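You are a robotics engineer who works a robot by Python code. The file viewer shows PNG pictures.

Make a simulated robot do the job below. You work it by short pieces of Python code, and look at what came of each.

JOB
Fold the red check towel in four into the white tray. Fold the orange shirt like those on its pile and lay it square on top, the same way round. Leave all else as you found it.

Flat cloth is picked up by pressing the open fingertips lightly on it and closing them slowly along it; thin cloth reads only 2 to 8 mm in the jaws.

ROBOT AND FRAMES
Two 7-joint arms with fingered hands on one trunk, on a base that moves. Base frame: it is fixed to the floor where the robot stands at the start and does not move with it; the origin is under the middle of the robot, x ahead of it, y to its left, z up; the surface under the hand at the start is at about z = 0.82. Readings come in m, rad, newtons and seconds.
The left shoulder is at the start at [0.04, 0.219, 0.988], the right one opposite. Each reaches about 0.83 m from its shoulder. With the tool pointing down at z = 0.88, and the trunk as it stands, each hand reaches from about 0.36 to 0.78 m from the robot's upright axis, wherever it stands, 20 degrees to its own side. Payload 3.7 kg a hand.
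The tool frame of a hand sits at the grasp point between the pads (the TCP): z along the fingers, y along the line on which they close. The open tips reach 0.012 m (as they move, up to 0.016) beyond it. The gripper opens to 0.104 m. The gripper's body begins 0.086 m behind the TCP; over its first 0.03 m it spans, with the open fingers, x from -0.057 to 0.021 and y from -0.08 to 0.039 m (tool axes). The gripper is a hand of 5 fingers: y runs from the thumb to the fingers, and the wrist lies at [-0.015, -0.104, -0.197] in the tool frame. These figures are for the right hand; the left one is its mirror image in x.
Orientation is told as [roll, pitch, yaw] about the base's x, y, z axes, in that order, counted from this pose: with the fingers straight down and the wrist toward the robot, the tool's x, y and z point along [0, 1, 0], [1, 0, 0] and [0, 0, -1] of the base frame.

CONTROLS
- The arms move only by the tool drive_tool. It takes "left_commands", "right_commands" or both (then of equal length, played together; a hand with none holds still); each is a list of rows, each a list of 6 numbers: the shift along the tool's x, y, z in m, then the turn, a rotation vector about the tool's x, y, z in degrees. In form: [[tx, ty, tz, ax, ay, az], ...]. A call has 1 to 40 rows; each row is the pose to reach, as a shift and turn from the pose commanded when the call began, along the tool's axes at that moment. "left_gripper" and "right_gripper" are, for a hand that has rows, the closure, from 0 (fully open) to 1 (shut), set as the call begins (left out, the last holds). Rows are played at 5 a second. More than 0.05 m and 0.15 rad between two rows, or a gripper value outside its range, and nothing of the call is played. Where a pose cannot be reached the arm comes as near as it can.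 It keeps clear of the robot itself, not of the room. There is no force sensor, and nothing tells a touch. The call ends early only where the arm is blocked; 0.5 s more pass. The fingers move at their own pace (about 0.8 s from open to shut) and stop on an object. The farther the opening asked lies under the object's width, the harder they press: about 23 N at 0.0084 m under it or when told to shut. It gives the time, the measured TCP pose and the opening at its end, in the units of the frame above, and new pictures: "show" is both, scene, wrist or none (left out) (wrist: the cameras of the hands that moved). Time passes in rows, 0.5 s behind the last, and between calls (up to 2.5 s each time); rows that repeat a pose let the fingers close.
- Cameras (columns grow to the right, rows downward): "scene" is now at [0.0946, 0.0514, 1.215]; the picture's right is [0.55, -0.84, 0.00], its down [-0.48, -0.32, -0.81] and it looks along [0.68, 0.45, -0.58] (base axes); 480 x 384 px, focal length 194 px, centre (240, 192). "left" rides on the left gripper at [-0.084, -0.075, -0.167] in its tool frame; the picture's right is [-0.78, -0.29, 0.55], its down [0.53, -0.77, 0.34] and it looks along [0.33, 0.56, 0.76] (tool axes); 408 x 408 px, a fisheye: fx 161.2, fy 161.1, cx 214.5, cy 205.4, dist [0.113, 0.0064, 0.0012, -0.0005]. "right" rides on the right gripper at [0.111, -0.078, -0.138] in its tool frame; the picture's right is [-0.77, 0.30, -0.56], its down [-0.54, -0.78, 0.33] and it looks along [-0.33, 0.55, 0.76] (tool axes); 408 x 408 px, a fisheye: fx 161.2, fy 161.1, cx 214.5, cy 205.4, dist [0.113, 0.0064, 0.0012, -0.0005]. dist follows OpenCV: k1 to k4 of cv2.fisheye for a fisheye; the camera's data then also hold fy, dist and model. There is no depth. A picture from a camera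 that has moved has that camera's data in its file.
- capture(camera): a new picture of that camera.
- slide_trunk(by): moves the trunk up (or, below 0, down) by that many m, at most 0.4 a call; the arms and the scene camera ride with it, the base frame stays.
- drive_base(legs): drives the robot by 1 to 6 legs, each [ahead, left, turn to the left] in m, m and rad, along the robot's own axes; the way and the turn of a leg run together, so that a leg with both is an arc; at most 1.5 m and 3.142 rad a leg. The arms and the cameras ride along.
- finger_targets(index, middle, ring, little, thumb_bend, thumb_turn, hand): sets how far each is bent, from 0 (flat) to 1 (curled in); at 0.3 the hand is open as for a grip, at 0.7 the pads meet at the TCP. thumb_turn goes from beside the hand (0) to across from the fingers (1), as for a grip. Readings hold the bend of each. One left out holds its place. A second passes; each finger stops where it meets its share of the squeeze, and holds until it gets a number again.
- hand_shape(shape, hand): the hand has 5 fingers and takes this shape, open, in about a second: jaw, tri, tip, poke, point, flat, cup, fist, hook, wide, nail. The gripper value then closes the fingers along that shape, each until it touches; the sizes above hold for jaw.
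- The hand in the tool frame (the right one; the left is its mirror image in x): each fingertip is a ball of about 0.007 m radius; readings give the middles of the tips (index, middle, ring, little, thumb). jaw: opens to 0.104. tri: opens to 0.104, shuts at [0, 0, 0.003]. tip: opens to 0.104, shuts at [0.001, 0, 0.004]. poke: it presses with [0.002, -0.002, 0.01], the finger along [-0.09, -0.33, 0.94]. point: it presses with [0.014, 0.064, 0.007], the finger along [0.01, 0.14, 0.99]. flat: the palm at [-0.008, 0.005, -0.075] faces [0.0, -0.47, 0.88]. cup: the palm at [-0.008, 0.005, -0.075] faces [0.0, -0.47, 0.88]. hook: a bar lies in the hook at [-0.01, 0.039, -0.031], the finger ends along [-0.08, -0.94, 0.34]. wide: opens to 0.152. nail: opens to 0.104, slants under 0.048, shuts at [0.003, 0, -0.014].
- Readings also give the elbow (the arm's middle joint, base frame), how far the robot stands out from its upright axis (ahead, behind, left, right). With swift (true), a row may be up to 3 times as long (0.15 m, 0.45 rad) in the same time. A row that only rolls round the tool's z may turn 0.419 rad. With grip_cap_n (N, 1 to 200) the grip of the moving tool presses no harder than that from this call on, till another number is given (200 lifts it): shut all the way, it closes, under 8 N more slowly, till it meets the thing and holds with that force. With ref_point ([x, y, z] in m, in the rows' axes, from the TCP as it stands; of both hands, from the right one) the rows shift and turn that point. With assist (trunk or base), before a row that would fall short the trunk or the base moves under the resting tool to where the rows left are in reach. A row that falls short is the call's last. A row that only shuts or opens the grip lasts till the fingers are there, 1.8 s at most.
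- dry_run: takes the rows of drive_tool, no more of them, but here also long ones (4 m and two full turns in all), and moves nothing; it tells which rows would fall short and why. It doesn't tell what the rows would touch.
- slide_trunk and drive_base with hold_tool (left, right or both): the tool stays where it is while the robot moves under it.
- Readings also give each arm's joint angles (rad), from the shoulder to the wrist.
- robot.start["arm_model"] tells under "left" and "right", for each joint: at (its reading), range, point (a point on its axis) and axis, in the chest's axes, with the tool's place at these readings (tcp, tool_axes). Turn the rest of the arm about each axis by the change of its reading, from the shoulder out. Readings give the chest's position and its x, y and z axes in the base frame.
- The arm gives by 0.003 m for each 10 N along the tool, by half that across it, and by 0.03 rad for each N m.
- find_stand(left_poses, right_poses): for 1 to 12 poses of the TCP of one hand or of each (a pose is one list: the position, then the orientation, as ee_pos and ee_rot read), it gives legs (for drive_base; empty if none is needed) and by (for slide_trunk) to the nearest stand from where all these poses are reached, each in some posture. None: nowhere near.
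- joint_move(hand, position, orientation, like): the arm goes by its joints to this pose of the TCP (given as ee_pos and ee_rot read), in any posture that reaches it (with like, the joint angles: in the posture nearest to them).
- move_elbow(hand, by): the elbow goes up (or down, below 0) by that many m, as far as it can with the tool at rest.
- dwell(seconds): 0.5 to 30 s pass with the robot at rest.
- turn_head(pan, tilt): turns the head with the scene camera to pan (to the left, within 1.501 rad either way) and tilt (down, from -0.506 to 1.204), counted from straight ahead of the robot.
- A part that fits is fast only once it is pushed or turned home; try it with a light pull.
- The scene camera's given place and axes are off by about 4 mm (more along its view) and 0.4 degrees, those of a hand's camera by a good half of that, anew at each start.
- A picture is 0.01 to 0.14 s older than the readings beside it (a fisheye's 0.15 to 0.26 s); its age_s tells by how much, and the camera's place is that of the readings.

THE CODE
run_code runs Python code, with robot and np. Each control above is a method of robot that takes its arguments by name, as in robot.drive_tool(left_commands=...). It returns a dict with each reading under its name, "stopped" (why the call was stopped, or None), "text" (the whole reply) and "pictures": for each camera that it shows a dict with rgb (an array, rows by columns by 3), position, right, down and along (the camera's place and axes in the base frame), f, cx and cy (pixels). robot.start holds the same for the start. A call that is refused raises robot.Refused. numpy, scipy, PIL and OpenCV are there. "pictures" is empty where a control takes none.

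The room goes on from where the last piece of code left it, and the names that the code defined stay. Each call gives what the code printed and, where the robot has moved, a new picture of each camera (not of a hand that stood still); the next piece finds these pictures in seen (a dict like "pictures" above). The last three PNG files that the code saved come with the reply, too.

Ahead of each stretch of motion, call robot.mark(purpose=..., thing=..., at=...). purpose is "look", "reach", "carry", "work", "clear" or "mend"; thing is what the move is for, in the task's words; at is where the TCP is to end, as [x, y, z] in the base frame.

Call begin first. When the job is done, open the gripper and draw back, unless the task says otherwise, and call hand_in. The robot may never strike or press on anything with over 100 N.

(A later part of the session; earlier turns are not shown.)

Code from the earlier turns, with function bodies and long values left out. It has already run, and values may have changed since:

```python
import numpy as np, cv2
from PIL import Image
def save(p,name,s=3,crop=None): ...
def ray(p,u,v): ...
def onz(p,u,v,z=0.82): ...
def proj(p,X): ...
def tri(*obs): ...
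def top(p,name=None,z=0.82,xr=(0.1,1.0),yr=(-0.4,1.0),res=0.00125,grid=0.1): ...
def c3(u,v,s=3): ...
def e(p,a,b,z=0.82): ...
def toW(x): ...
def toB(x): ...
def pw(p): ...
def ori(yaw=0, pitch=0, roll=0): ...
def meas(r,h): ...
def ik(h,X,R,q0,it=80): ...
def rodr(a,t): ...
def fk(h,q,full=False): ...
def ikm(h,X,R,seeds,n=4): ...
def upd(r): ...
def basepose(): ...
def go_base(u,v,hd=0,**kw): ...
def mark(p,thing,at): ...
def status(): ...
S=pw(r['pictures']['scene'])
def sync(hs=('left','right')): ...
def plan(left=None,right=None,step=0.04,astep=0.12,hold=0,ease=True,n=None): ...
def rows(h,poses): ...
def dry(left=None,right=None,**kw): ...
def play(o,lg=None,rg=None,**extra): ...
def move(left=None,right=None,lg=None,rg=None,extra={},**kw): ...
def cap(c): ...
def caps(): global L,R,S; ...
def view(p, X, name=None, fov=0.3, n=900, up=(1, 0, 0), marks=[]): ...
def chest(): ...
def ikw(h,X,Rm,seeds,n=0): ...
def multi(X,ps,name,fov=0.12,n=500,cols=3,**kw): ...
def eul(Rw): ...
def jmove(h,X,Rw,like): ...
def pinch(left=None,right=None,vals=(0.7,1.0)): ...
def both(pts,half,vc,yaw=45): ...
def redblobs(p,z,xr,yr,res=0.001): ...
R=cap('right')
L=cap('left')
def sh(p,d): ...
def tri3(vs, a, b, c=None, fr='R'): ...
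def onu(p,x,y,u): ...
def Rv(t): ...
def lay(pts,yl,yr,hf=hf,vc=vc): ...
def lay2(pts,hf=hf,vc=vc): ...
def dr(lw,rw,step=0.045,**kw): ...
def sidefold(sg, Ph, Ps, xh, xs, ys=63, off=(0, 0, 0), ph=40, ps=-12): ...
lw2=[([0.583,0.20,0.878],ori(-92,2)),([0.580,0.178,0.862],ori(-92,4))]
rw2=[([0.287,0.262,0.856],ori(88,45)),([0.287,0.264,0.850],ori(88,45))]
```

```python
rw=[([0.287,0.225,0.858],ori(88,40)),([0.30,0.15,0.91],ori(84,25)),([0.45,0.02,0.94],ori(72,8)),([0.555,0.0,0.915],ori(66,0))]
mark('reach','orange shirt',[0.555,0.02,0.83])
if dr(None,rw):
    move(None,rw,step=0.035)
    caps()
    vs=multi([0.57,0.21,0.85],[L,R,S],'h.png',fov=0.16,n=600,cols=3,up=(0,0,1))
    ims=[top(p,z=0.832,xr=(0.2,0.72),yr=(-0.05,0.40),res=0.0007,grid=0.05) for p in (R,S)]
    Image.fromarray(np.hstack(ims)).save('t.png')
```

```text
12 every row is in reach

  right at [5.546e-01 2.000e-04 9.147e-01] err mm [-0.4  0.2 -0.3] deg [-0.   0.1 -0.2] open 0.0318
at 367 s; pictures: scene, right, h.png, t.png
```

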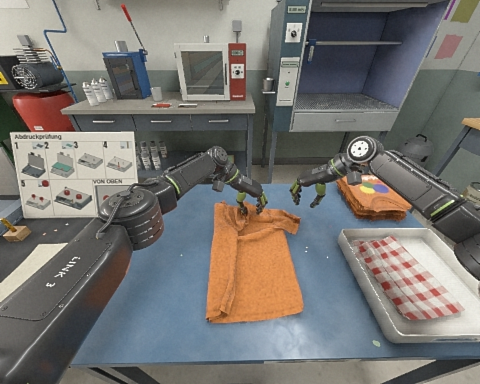

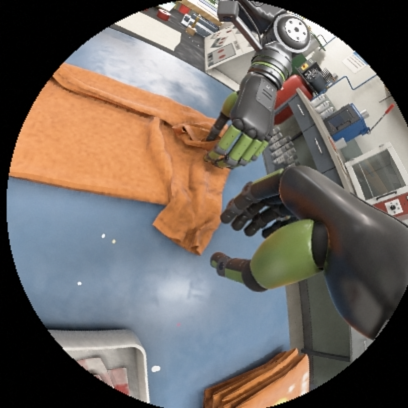

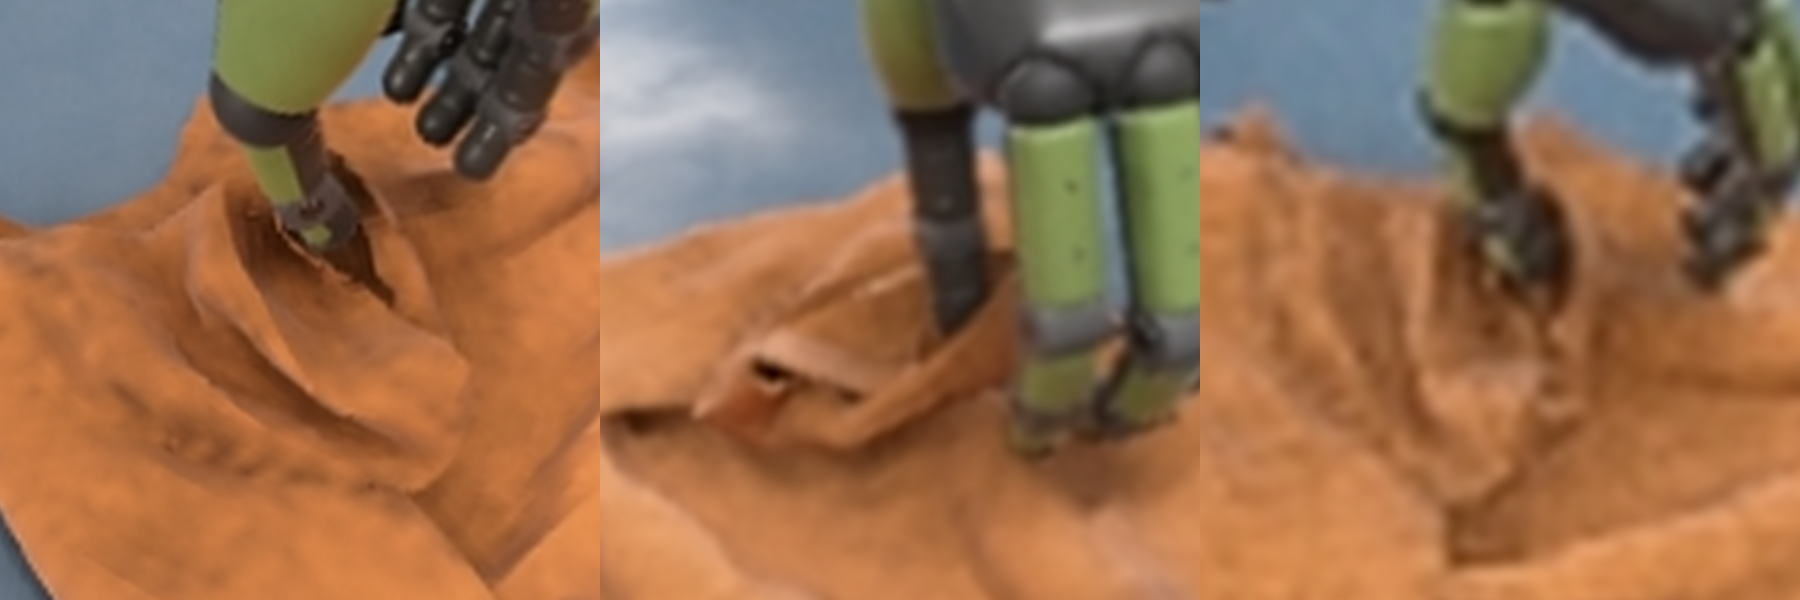

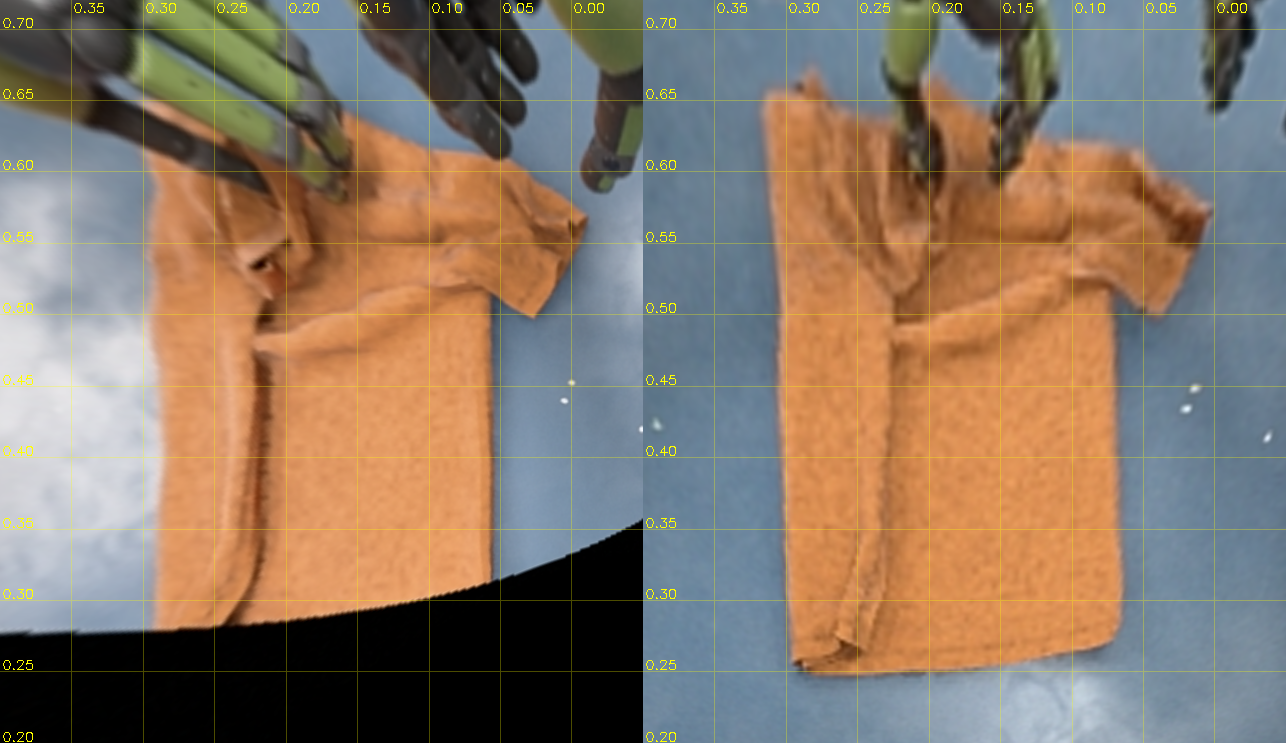

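```python
mark('work','orange shirt',[0.555,0.14,0.85])
lw=[([0.578,0.176,0.895],ori(-90,2)),([0.570,0.225,0.897],ori(-90,0)),([0.567,0.255,0.868],ori(-90,0)),([0.566,0.243,0.851],ori(-90,0)),([0.562,0.20,0.849],ori(-90,0)),([0.557,0.15,0.849],ori(-90,0)),([0.545,0.135,0.885],ori(-90,0))]
lw_b=[([0.42,0.11,0.93],ori(-89,0)),([0.295,0.075,0.895],ori(-88,0))]
# the right hand waits farther out meanwhile
if dr(lw+lw_b,None):
    move(lw[:1],None,step=0.03)
    move(lw[1:],None,lg=0.92,step=0.022)
    mark('reach','orange shirt',[0.295,0.07,0.834])
    move(lw_b,None,lg=0.72)
    caps()
    vs=multi([0.57,0.21,0.85],[L,R,S],'h.png',fov=0.2,n=600,cols=3,up=(0,0,1))
    ims=[top(p,z=0.832,xr=(0.2,0.72),yr=(-0.05,0.40),res=0.0007,grid=0.05) for p in (R,L)]
    Image.fromarray(np.hstack(ims)).save('t.png')
```

```text
14 every row is in reach

  left at [0.5788 0.1758 0.8946] err mm [ 0.8 -0.2 -0.4] deg [ 0.1  0.1 -0.2] open 0.032
  left at [0.5447 0.1345 0.8844] err mm [-0.3 -0.5 -0.6] deg [ 0.   0.2 -0.1] open 0.008
  left at [0.296  0.074  0.8944] err mm [ 1.  -1.  -0.6] deg [-0.1  0.2 -0. ] open 0.0292
at 374 s; pictures: scene, left, h.png, t.png
```

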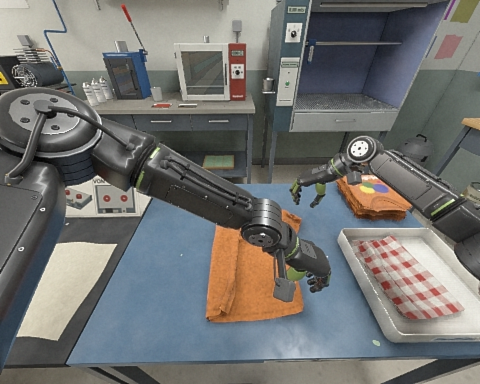

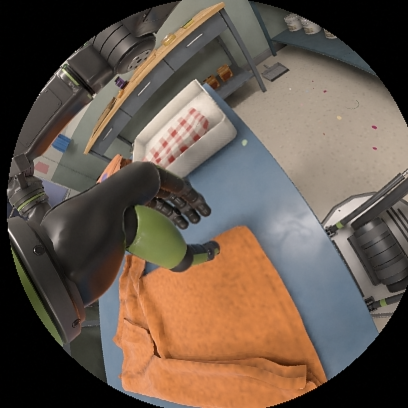

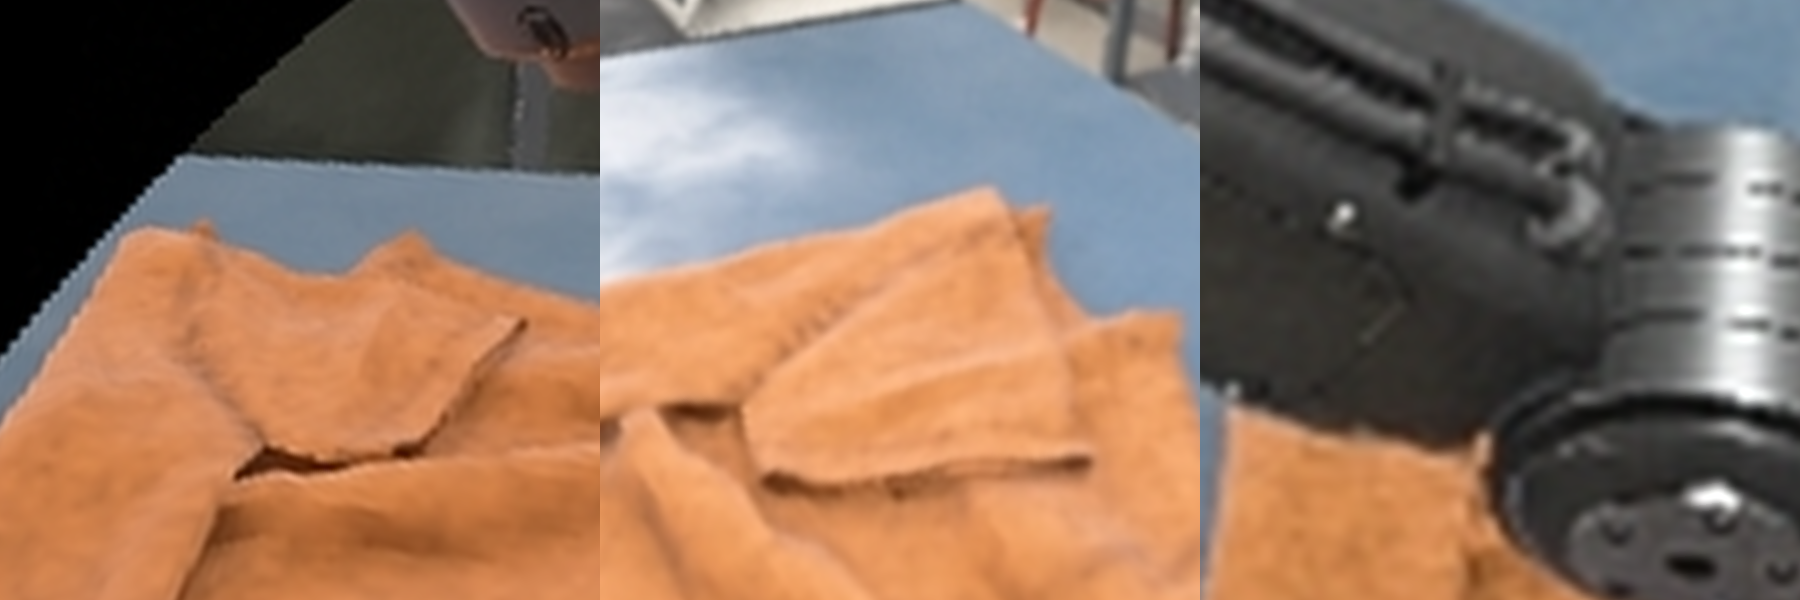

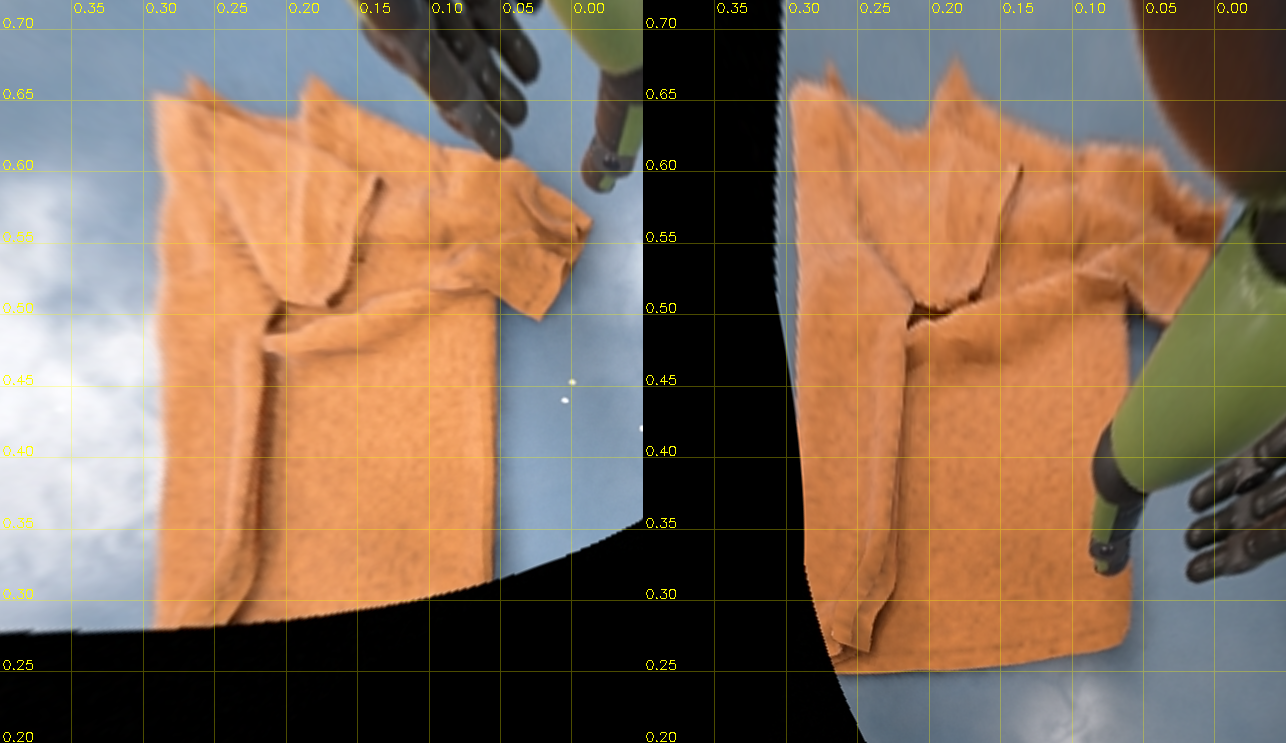

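```python
a=top(R,z=0.827,xr=(0.46,0.66),yr=(-0.08,0.12),res=0.0003,grid=0.02)
b=top(L,z=0.827,xr=(0.20,0.40),yr=(-0.02,0.18),res=0.0003,grid=0.02)
Image.fromarray(np.hstack([a,b])).save('t.png')
vs=multi([0.545,0.02,0.83],[L,R,S],'h.png',fov=0.16,n=600,cols=3,up=(0,0,1))
print(L['position'],R['position'])
```

```text
[0.21335888 0.14899274 1.0291    ] [ 0.4519076  -0.02836937  1.0399    ]
at 374 s; pictures: t.png, h.png
```

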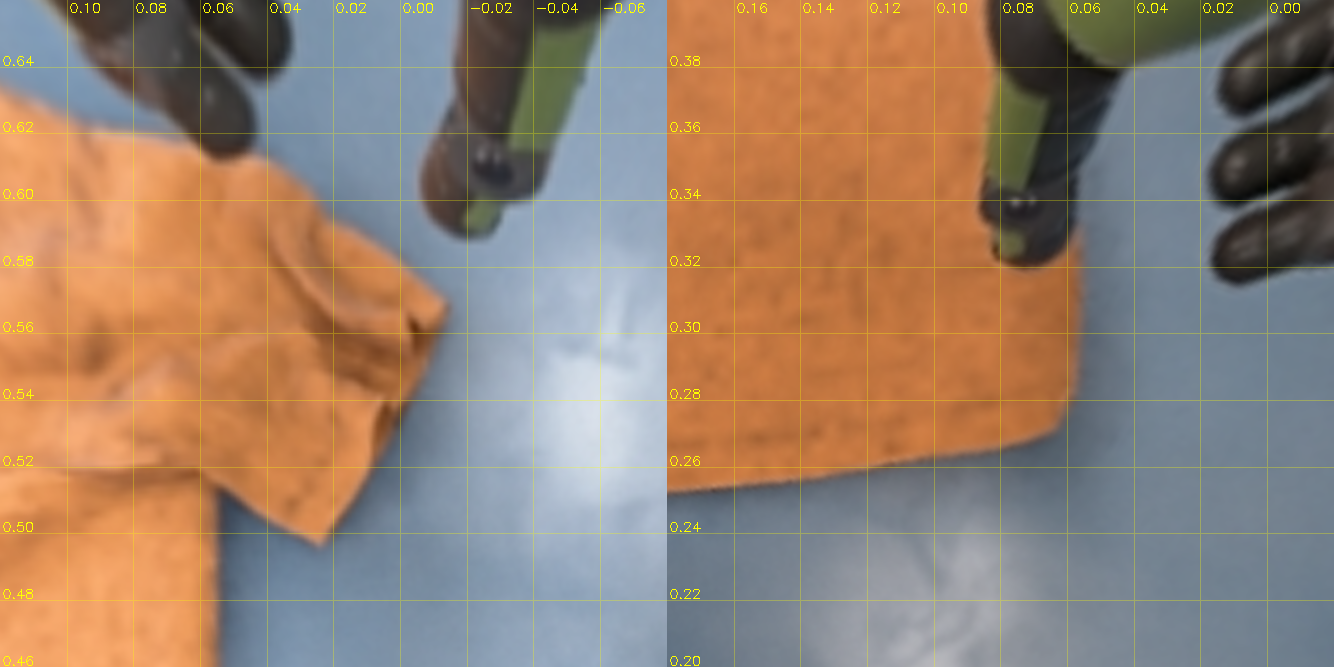

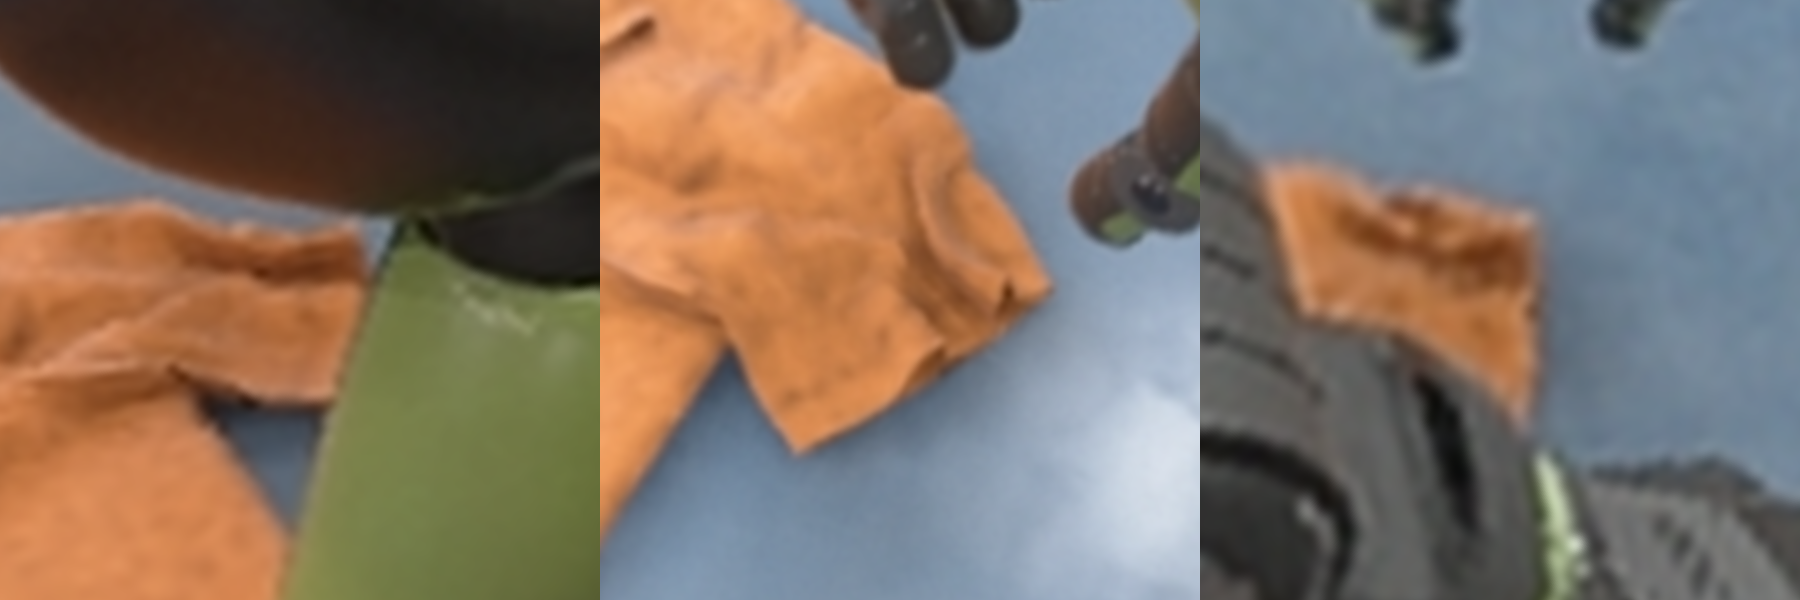

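```python
nR=np.array([0.476,0.88,0]); nL=np.array([0,1.0,0])
GR=np.array([0.557,0.0035,0.8292]); GL=np.array([0.291,0.064,0.833])
RR=ori(62,8); RL=ori(-88,-5)
mark('reach','orange shirt',GR)
move([(GL+[0,0,0.02],RL),(GL,RL)],[(GR+[0,0,0.02],RR),(GR,RR)],step=0.03)
caps()
Image.fromarray(np.hstack([view(L,GL,fov=0.1,n=600,up=(0,0,1))['rgb'],view(R,GR,fov=0.1,n=600,up=(0,0,1))['rgb']])).save('a.png')
move([GL+nL*0.005],[GR+nR*0.005],lg=0.86,rg=0.86,n=1)
move([GL+nL*0.010],[GR+nR*0.010],lg=1,rg=1,n=2)
caps()
Image.fromarray(np.hstack([view(L,GL,fov=0.1,n=600,up=(0,0,1))['rgb'],view(R,GR,fov=0.1,n=600,up=(0,0,1))['rgb']])).save('b.png')
```

```text
left at [0.2916 0.0624 0.8348] err mm [ 0.6 -1.6  1.8] deg [-0.1 -0.  -0.1] open 0.0296
  right at [0.5568 0.0027 0.8321] err mm [-0.2 -0.8  2.9] deg [-0.1 -0.3 -0.2] open 0.032
  left at [0.2912 0.0673 0.8345] err mm [ 0.2 -1.7  1.5] deg [-0.2 -0.  -0.1] open 0.0188
  right at [0.5597 0.0075 0.8313] err mm [ 0.4 -0.4  2.1] deg [-0.2 -0.1 -0.3] open 0.0216
  left at [0.2914 0.0735 0.8331] err mm [ 0.4 -0.5  0.1] deg [ 0.1  0.1 -0.1] open 0.0088
  right at [0.562  0.0126 0.8308] err mm [0.2 0.3 1.6] deg [-0.  -0.2 -0.1] open 0.0
at 377 s; pictures: scene, right, left, a.png, b.png
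```

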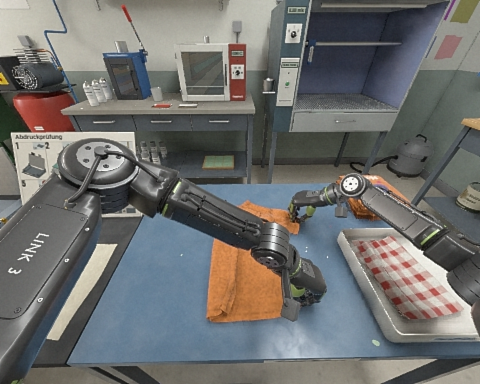

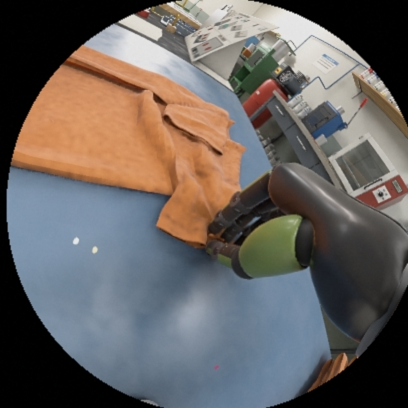

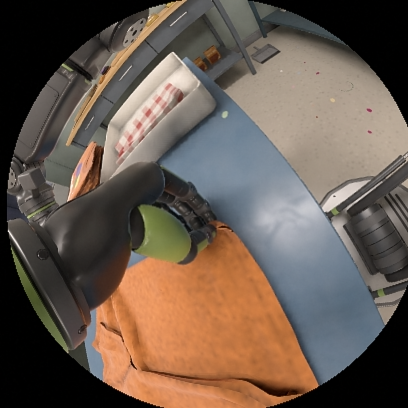

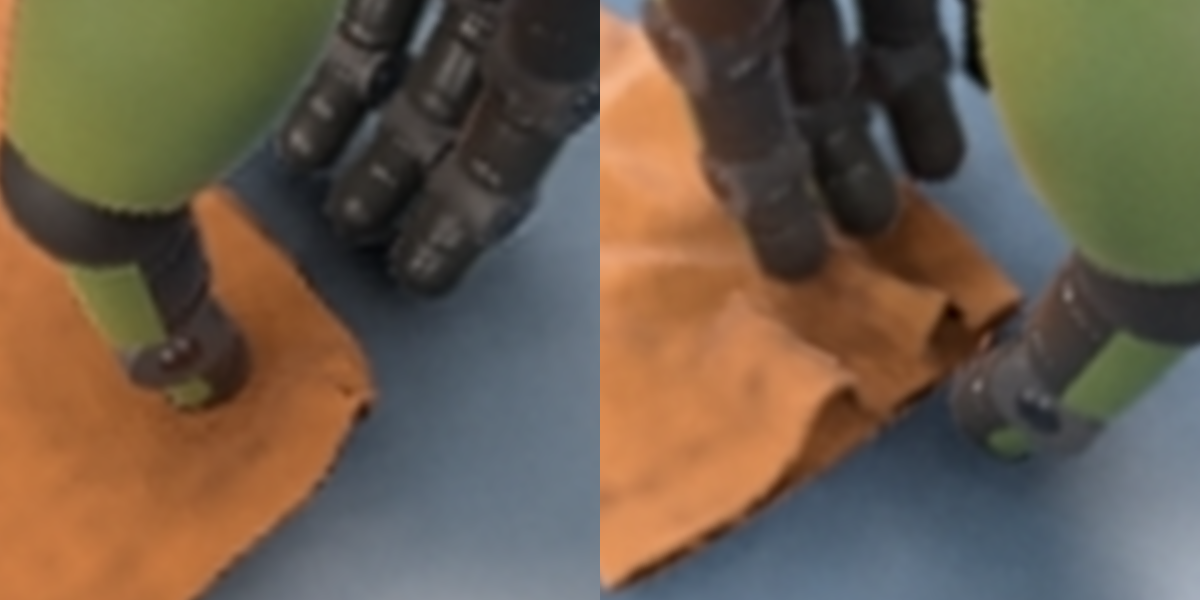

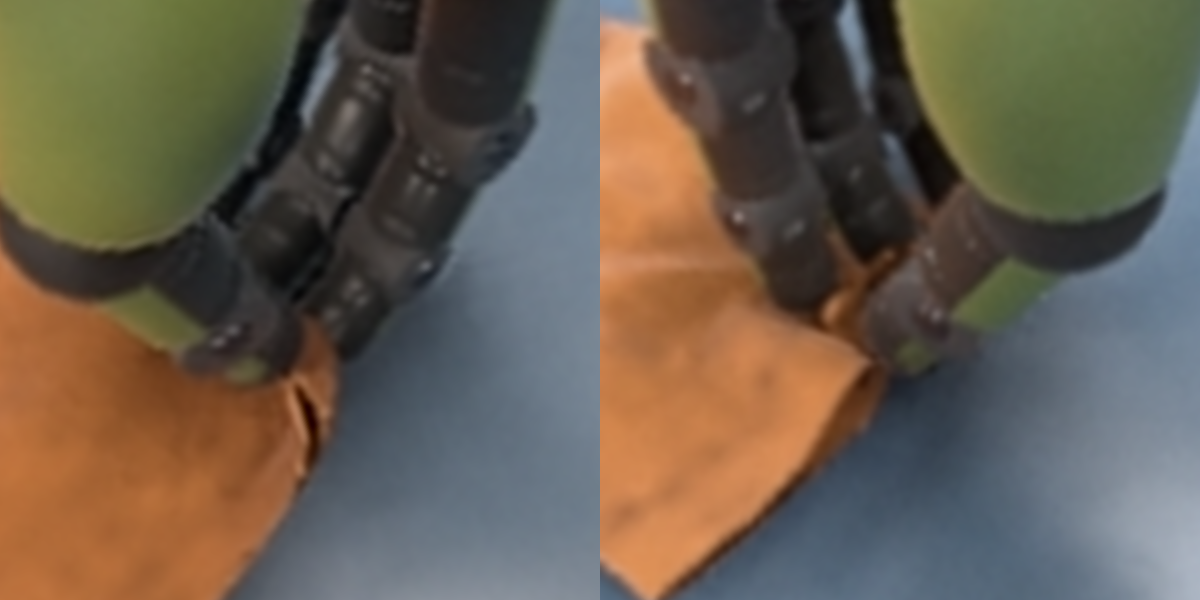

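```python
mark('work','orange shirt',[0.572,0.25,0.868])
rw=[([0.564,0.022,0.865],ori(65,6)),([0.570,0.07,0.918],ori(76,3)),([0.573,0.135,0.935],ori(86,0)),([0.573,0.195,0.915],ori(92,0)),([0.572,0.235,0.882],ori(96,0))]
lw=[([0.291,0.079,0.851],ori(-88,0)),([0.289,0.100,0.874],ori(-88,12)),([0.287,0.126,0.881],ori(-88,26)),([0.286,0.146,0.873],ori(-88,38)),([0.286,0.158,0.861],ori(-88,45))]
if dr(lw,rw):
    move(lw,rw,step=0.022,astep=0.09)
    caps()
    multi([0.43,0.15,0.85],[L,R,S],'h.png',fov=0.45,n=600,cols=3,up=(0,0,1))
    ims=[top(p,z=0.832,xr=(0.2,0.72),yr=(-0.02,0.43),res=0.0007,grid=0.05) for p in (R,S)]
    Image.fromarray(np.hstack(ims)).save('t.png')
```

```text
10 every row is in reach

  left at [0.287  0.1575 0.8606] err mm [ 1.  -0.5 -0.4] deg [ 0.   0.1 -0.1] open 0.005
  right at [0.572  0.2345 0.8819] err mm [ 0.  -0.5 -0.1] deg [ 0.  -0.3 -0. ] open 0.0
at 382 s; pictures: scene, right, left, h.png, t.png
```

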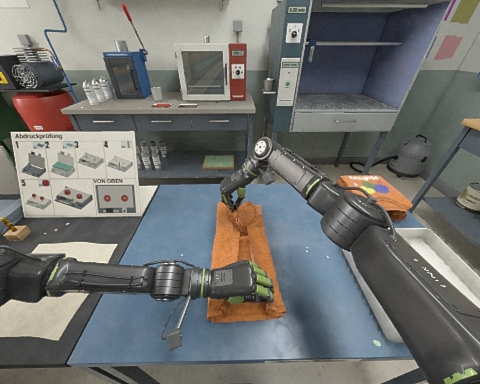

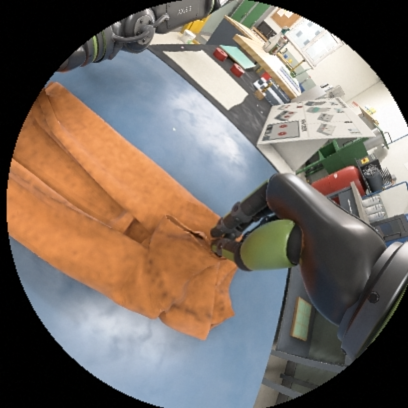

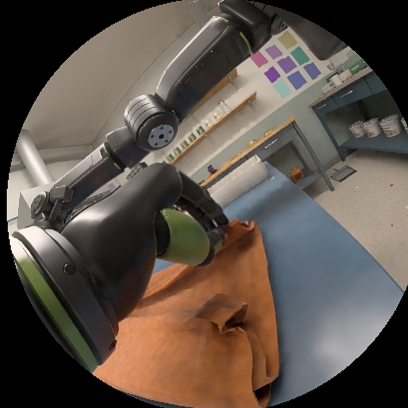

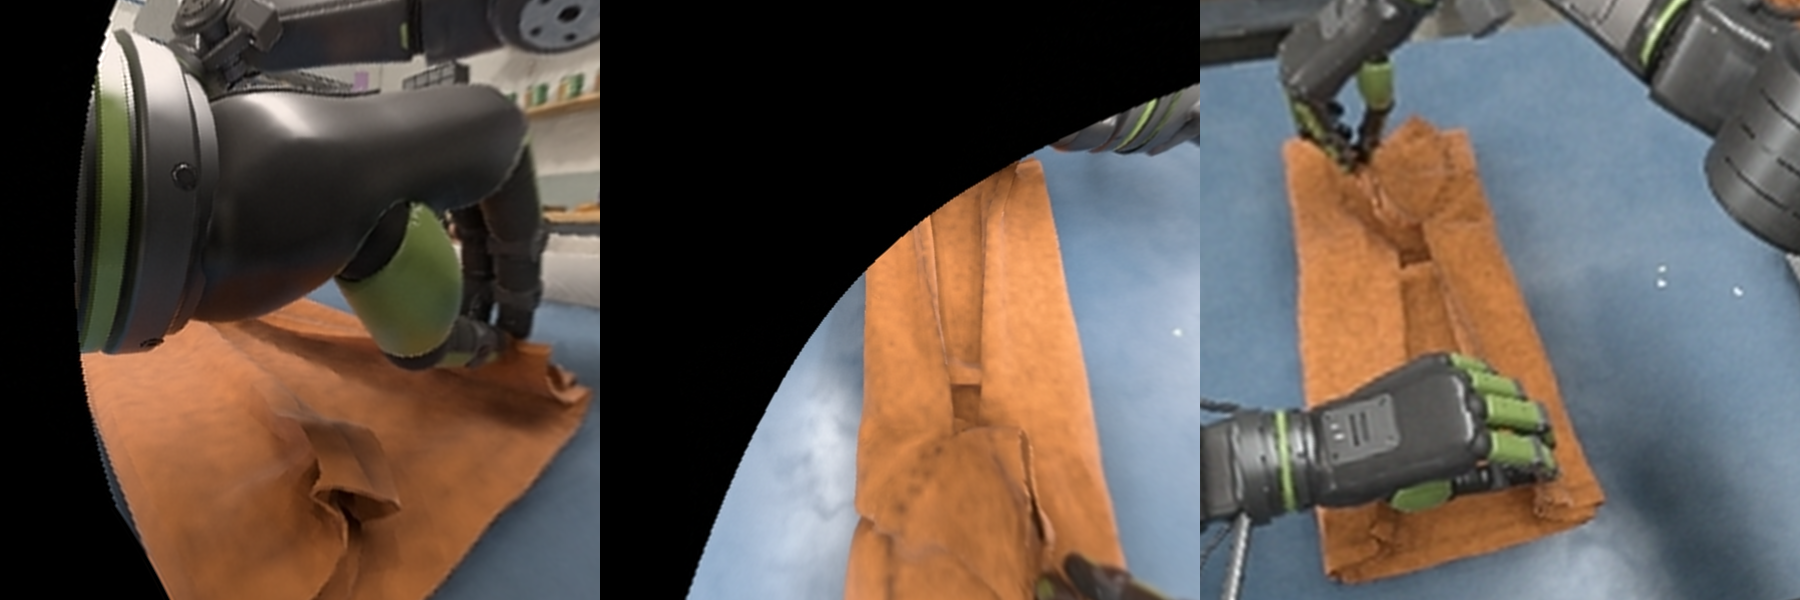

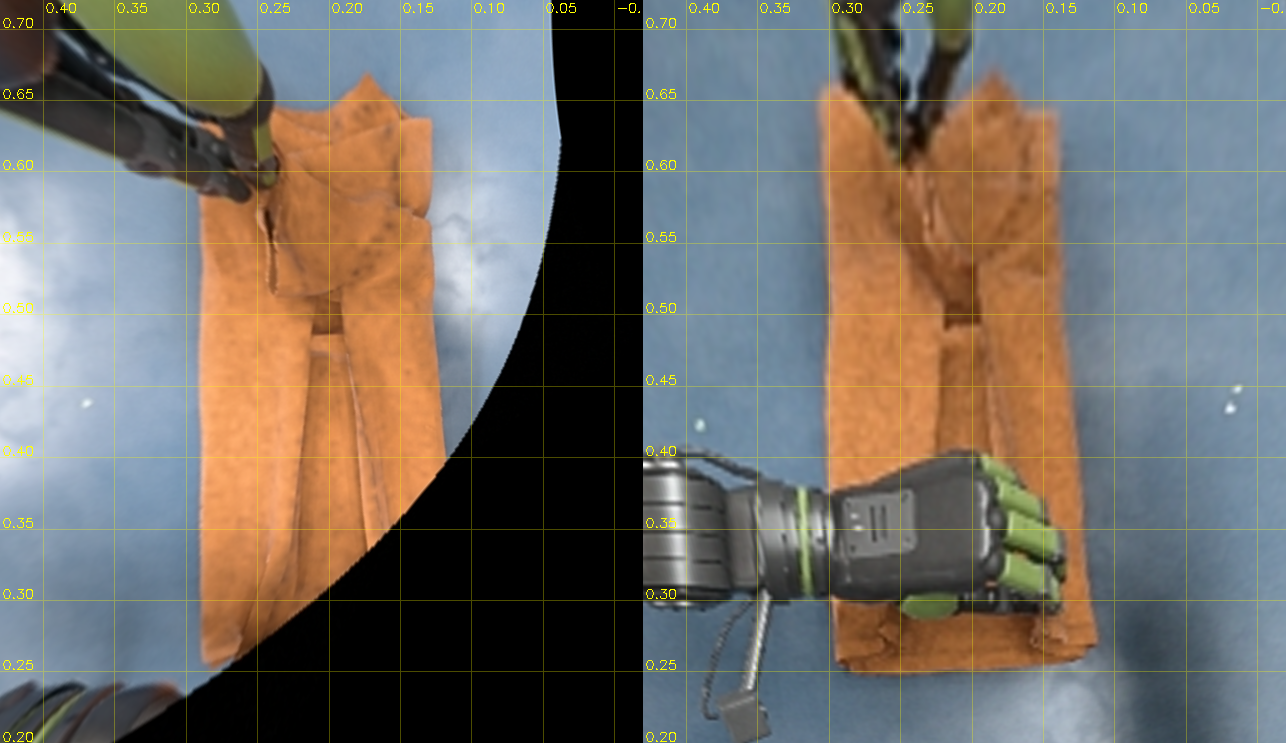

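```python
lw=[([0.286,0.175,0.862],ori(-88,45)),([0.286,0.186,0.857],ori(-88,45))]
rw=[([0.573,0.241,0.875],ori(97,0)),([0.574,0.246,0.867],ori(98,0))]
if dr(lw,rw):
    move(lw,rw,step=0.012)
    mark('clear','orange shirt',[0.30,0.27,0.93])
    move([([0.286,0.189,0.858],ori(-88,43))],[([0.574,0.250,0.870],ori(98,0))],lg=0.7,rg=0.7,n=2)
    move([([0.286,0.207,0.864],ori(-88,41)),([0.29,0.245,0.905],ori(-86,30)),([0.40,0.37,0.96],ori(-60,10))],[([0.574,0.252,0.885],ori(97,0)),([0.572,0.25,0.90],ori(95,0)),([0.570,0.24,0.905],ori(92,0))],step=0.035)
    caps()
    multi([0.50,0.21,0.85],[L,R,S],'h.png',fov=0.35,n=600,cols=3,up=(0,0,1))
    ims=[top(p,z=0.832,xr=(0.2,0.72),yr=(-0.02,0.43),res=0.0007,grid=0.05) for p in (L,S)]
    Image.fromarray(np.hstack(ims)).save('t.png')
```

```text
3 every row is in reach

  left at [0.287  0.1854 0.8565] err mm [ 1.  -0.6 -0.5] deg [-0.1  0.1  0. ] open 0.005
  right at [0.5736 0.2468 0.867 ] err mm [-0.4  0.8 -0. ] deg [-0.   0.1  0.1] open 0.0
  left at [0.2867 0.1885 0.8574] err mm [ 0.7 -0.5 -0.6] deg [-0.   0.1 -0. ] open 0.0302
  right at [0.5741 0.2502 0.8698] err mm [ 0.1  0.2 -0.2] deg [-0.1  0.1  0.1] open 0.0318
  left at [0.4008 0.3696 0.9599] err mm [ 0.8 -0.4 -0.1] deg [0.  0.1 0.1] open 0.032
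  right at [0.5695 0.241  0.9052] err mm [-0.5  1.   0.2] deg [-0.1  0.1  0.1] open 0.0314
at 389 s; pictures: scene, right, left, h.png, t.png
```

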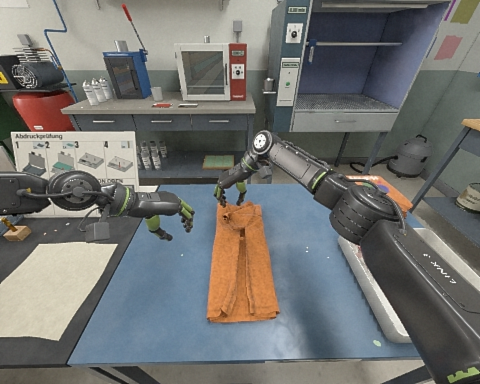

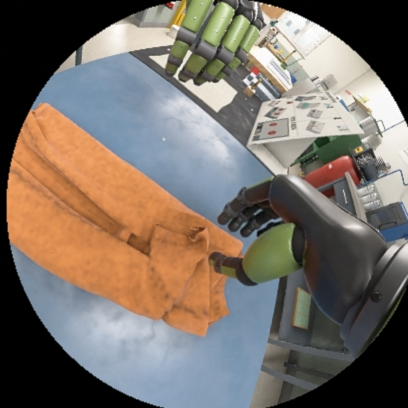

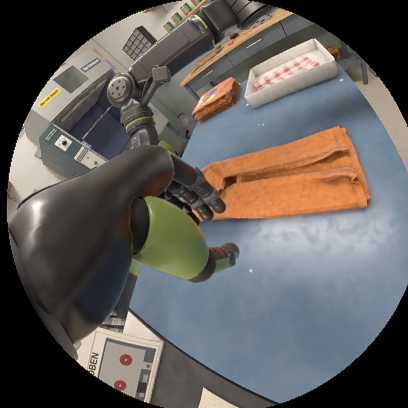

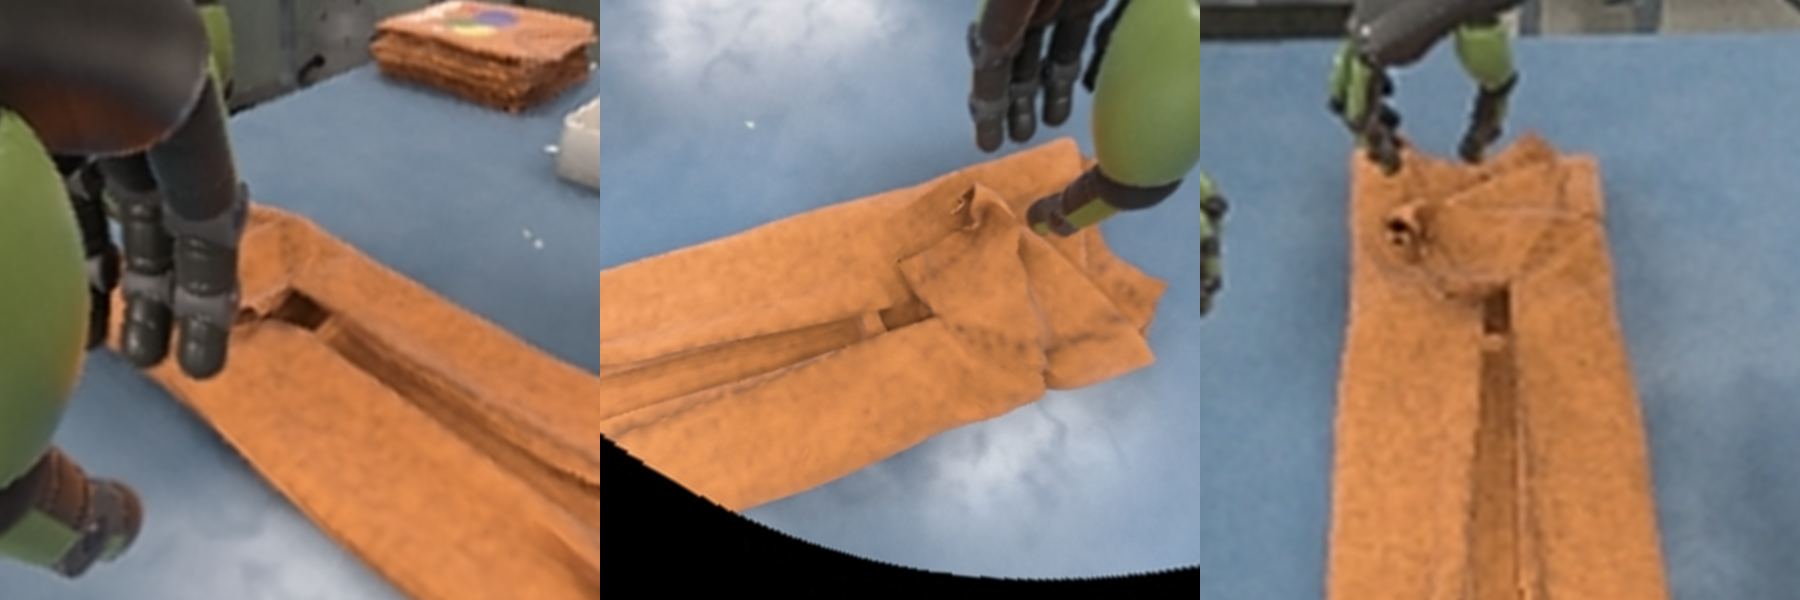

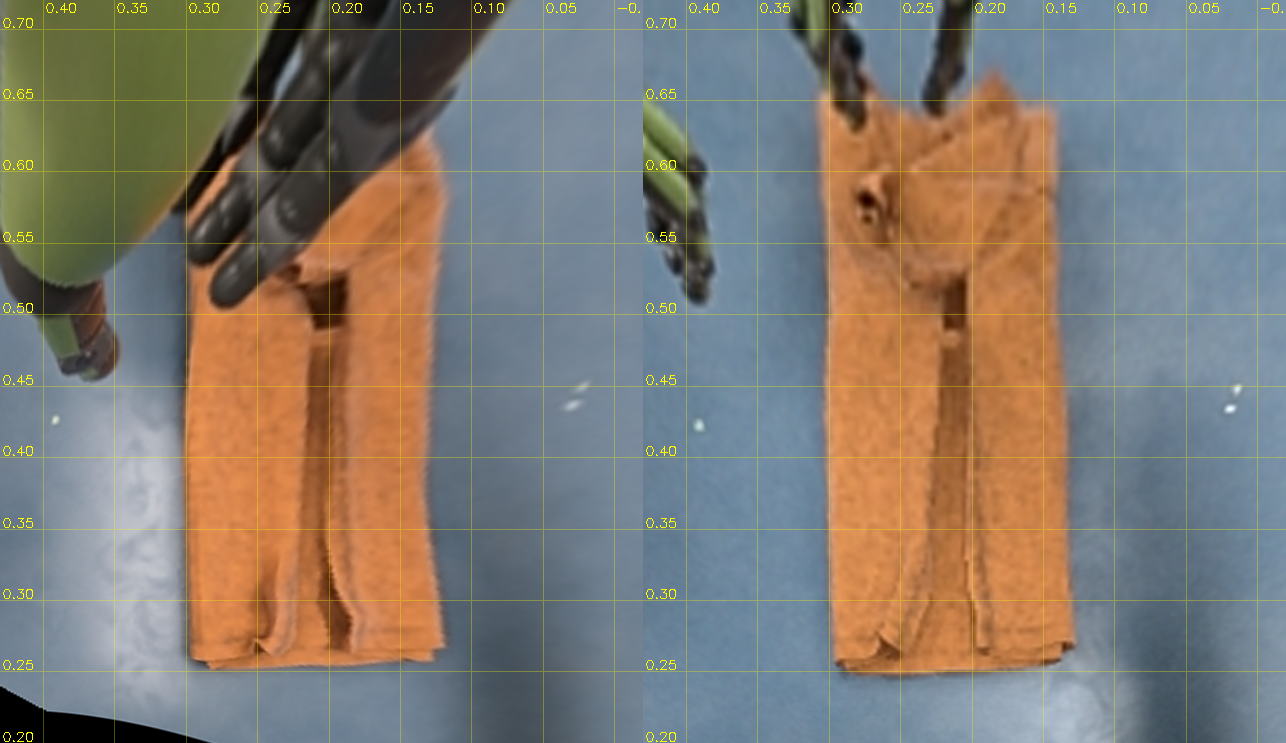

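```python
mark('work','orange shirt',[0.563,0.285,0.853])
rw=[([0.565,0.215,0.89],ori(90,0)),([0.563,0.205,0.866],ori(90,0)),([0.563,0.225,0.854],ori(90,0)),([0.563,0.283,0.851],ori(90,0)),([0.568,0.29,0.885],ori(88,0))]
rw_b=[([0.60,0.19,0.925],ori(62,3)),([0.622,0.135,0.905],ori(45,5))]
lw_b=[([0.50,0.39,0.96],ori(-52,6)),([0.632,0.30,0.905],ori(-45,5))]
if dr([None]*5+lw_b,rw+rw_b):
    move(None,rw,rg=0.92,step=0.022)
    mark('reach','orange shirt',[0.635,0.28,0.834])
    move(lw_b,rw_b,lg=0.66,rg=0.66)
    caps()
    multi([0.60,0.21,0.84],[L,R,S],'h.png',fov=0.25,n=600,cols=3,up=(0,0,1))
    ims=[top(p,z=0.83,xr=(0.48,0.72),yr=(0.09,0.33),res=0.0003,grid=0.02) for p in (L,R)]
    Image.fromarray(np.hstack(ims)).save('t.png')
```

```text
14 every row is in reach

  right at [0.5675 0.2908 0.8859] err mm [-0.5  0.8  0.9] deg [-0.1 -0.2  0.2] open 0.0098
  left at [0.633  0.299  0.9046] err mm [ 1.  -1.  -0.4] deg [ 0.2  0.  -0.2] open 0.0356
  right at [0.6218 0.1348 0.905 ] err mm [-0.2 -0.2 -0. ] deg [ 0.2 -0.2 -0. ] open 0.036
at 394 s; pictures: scene, right, left, h.png, t.png
```

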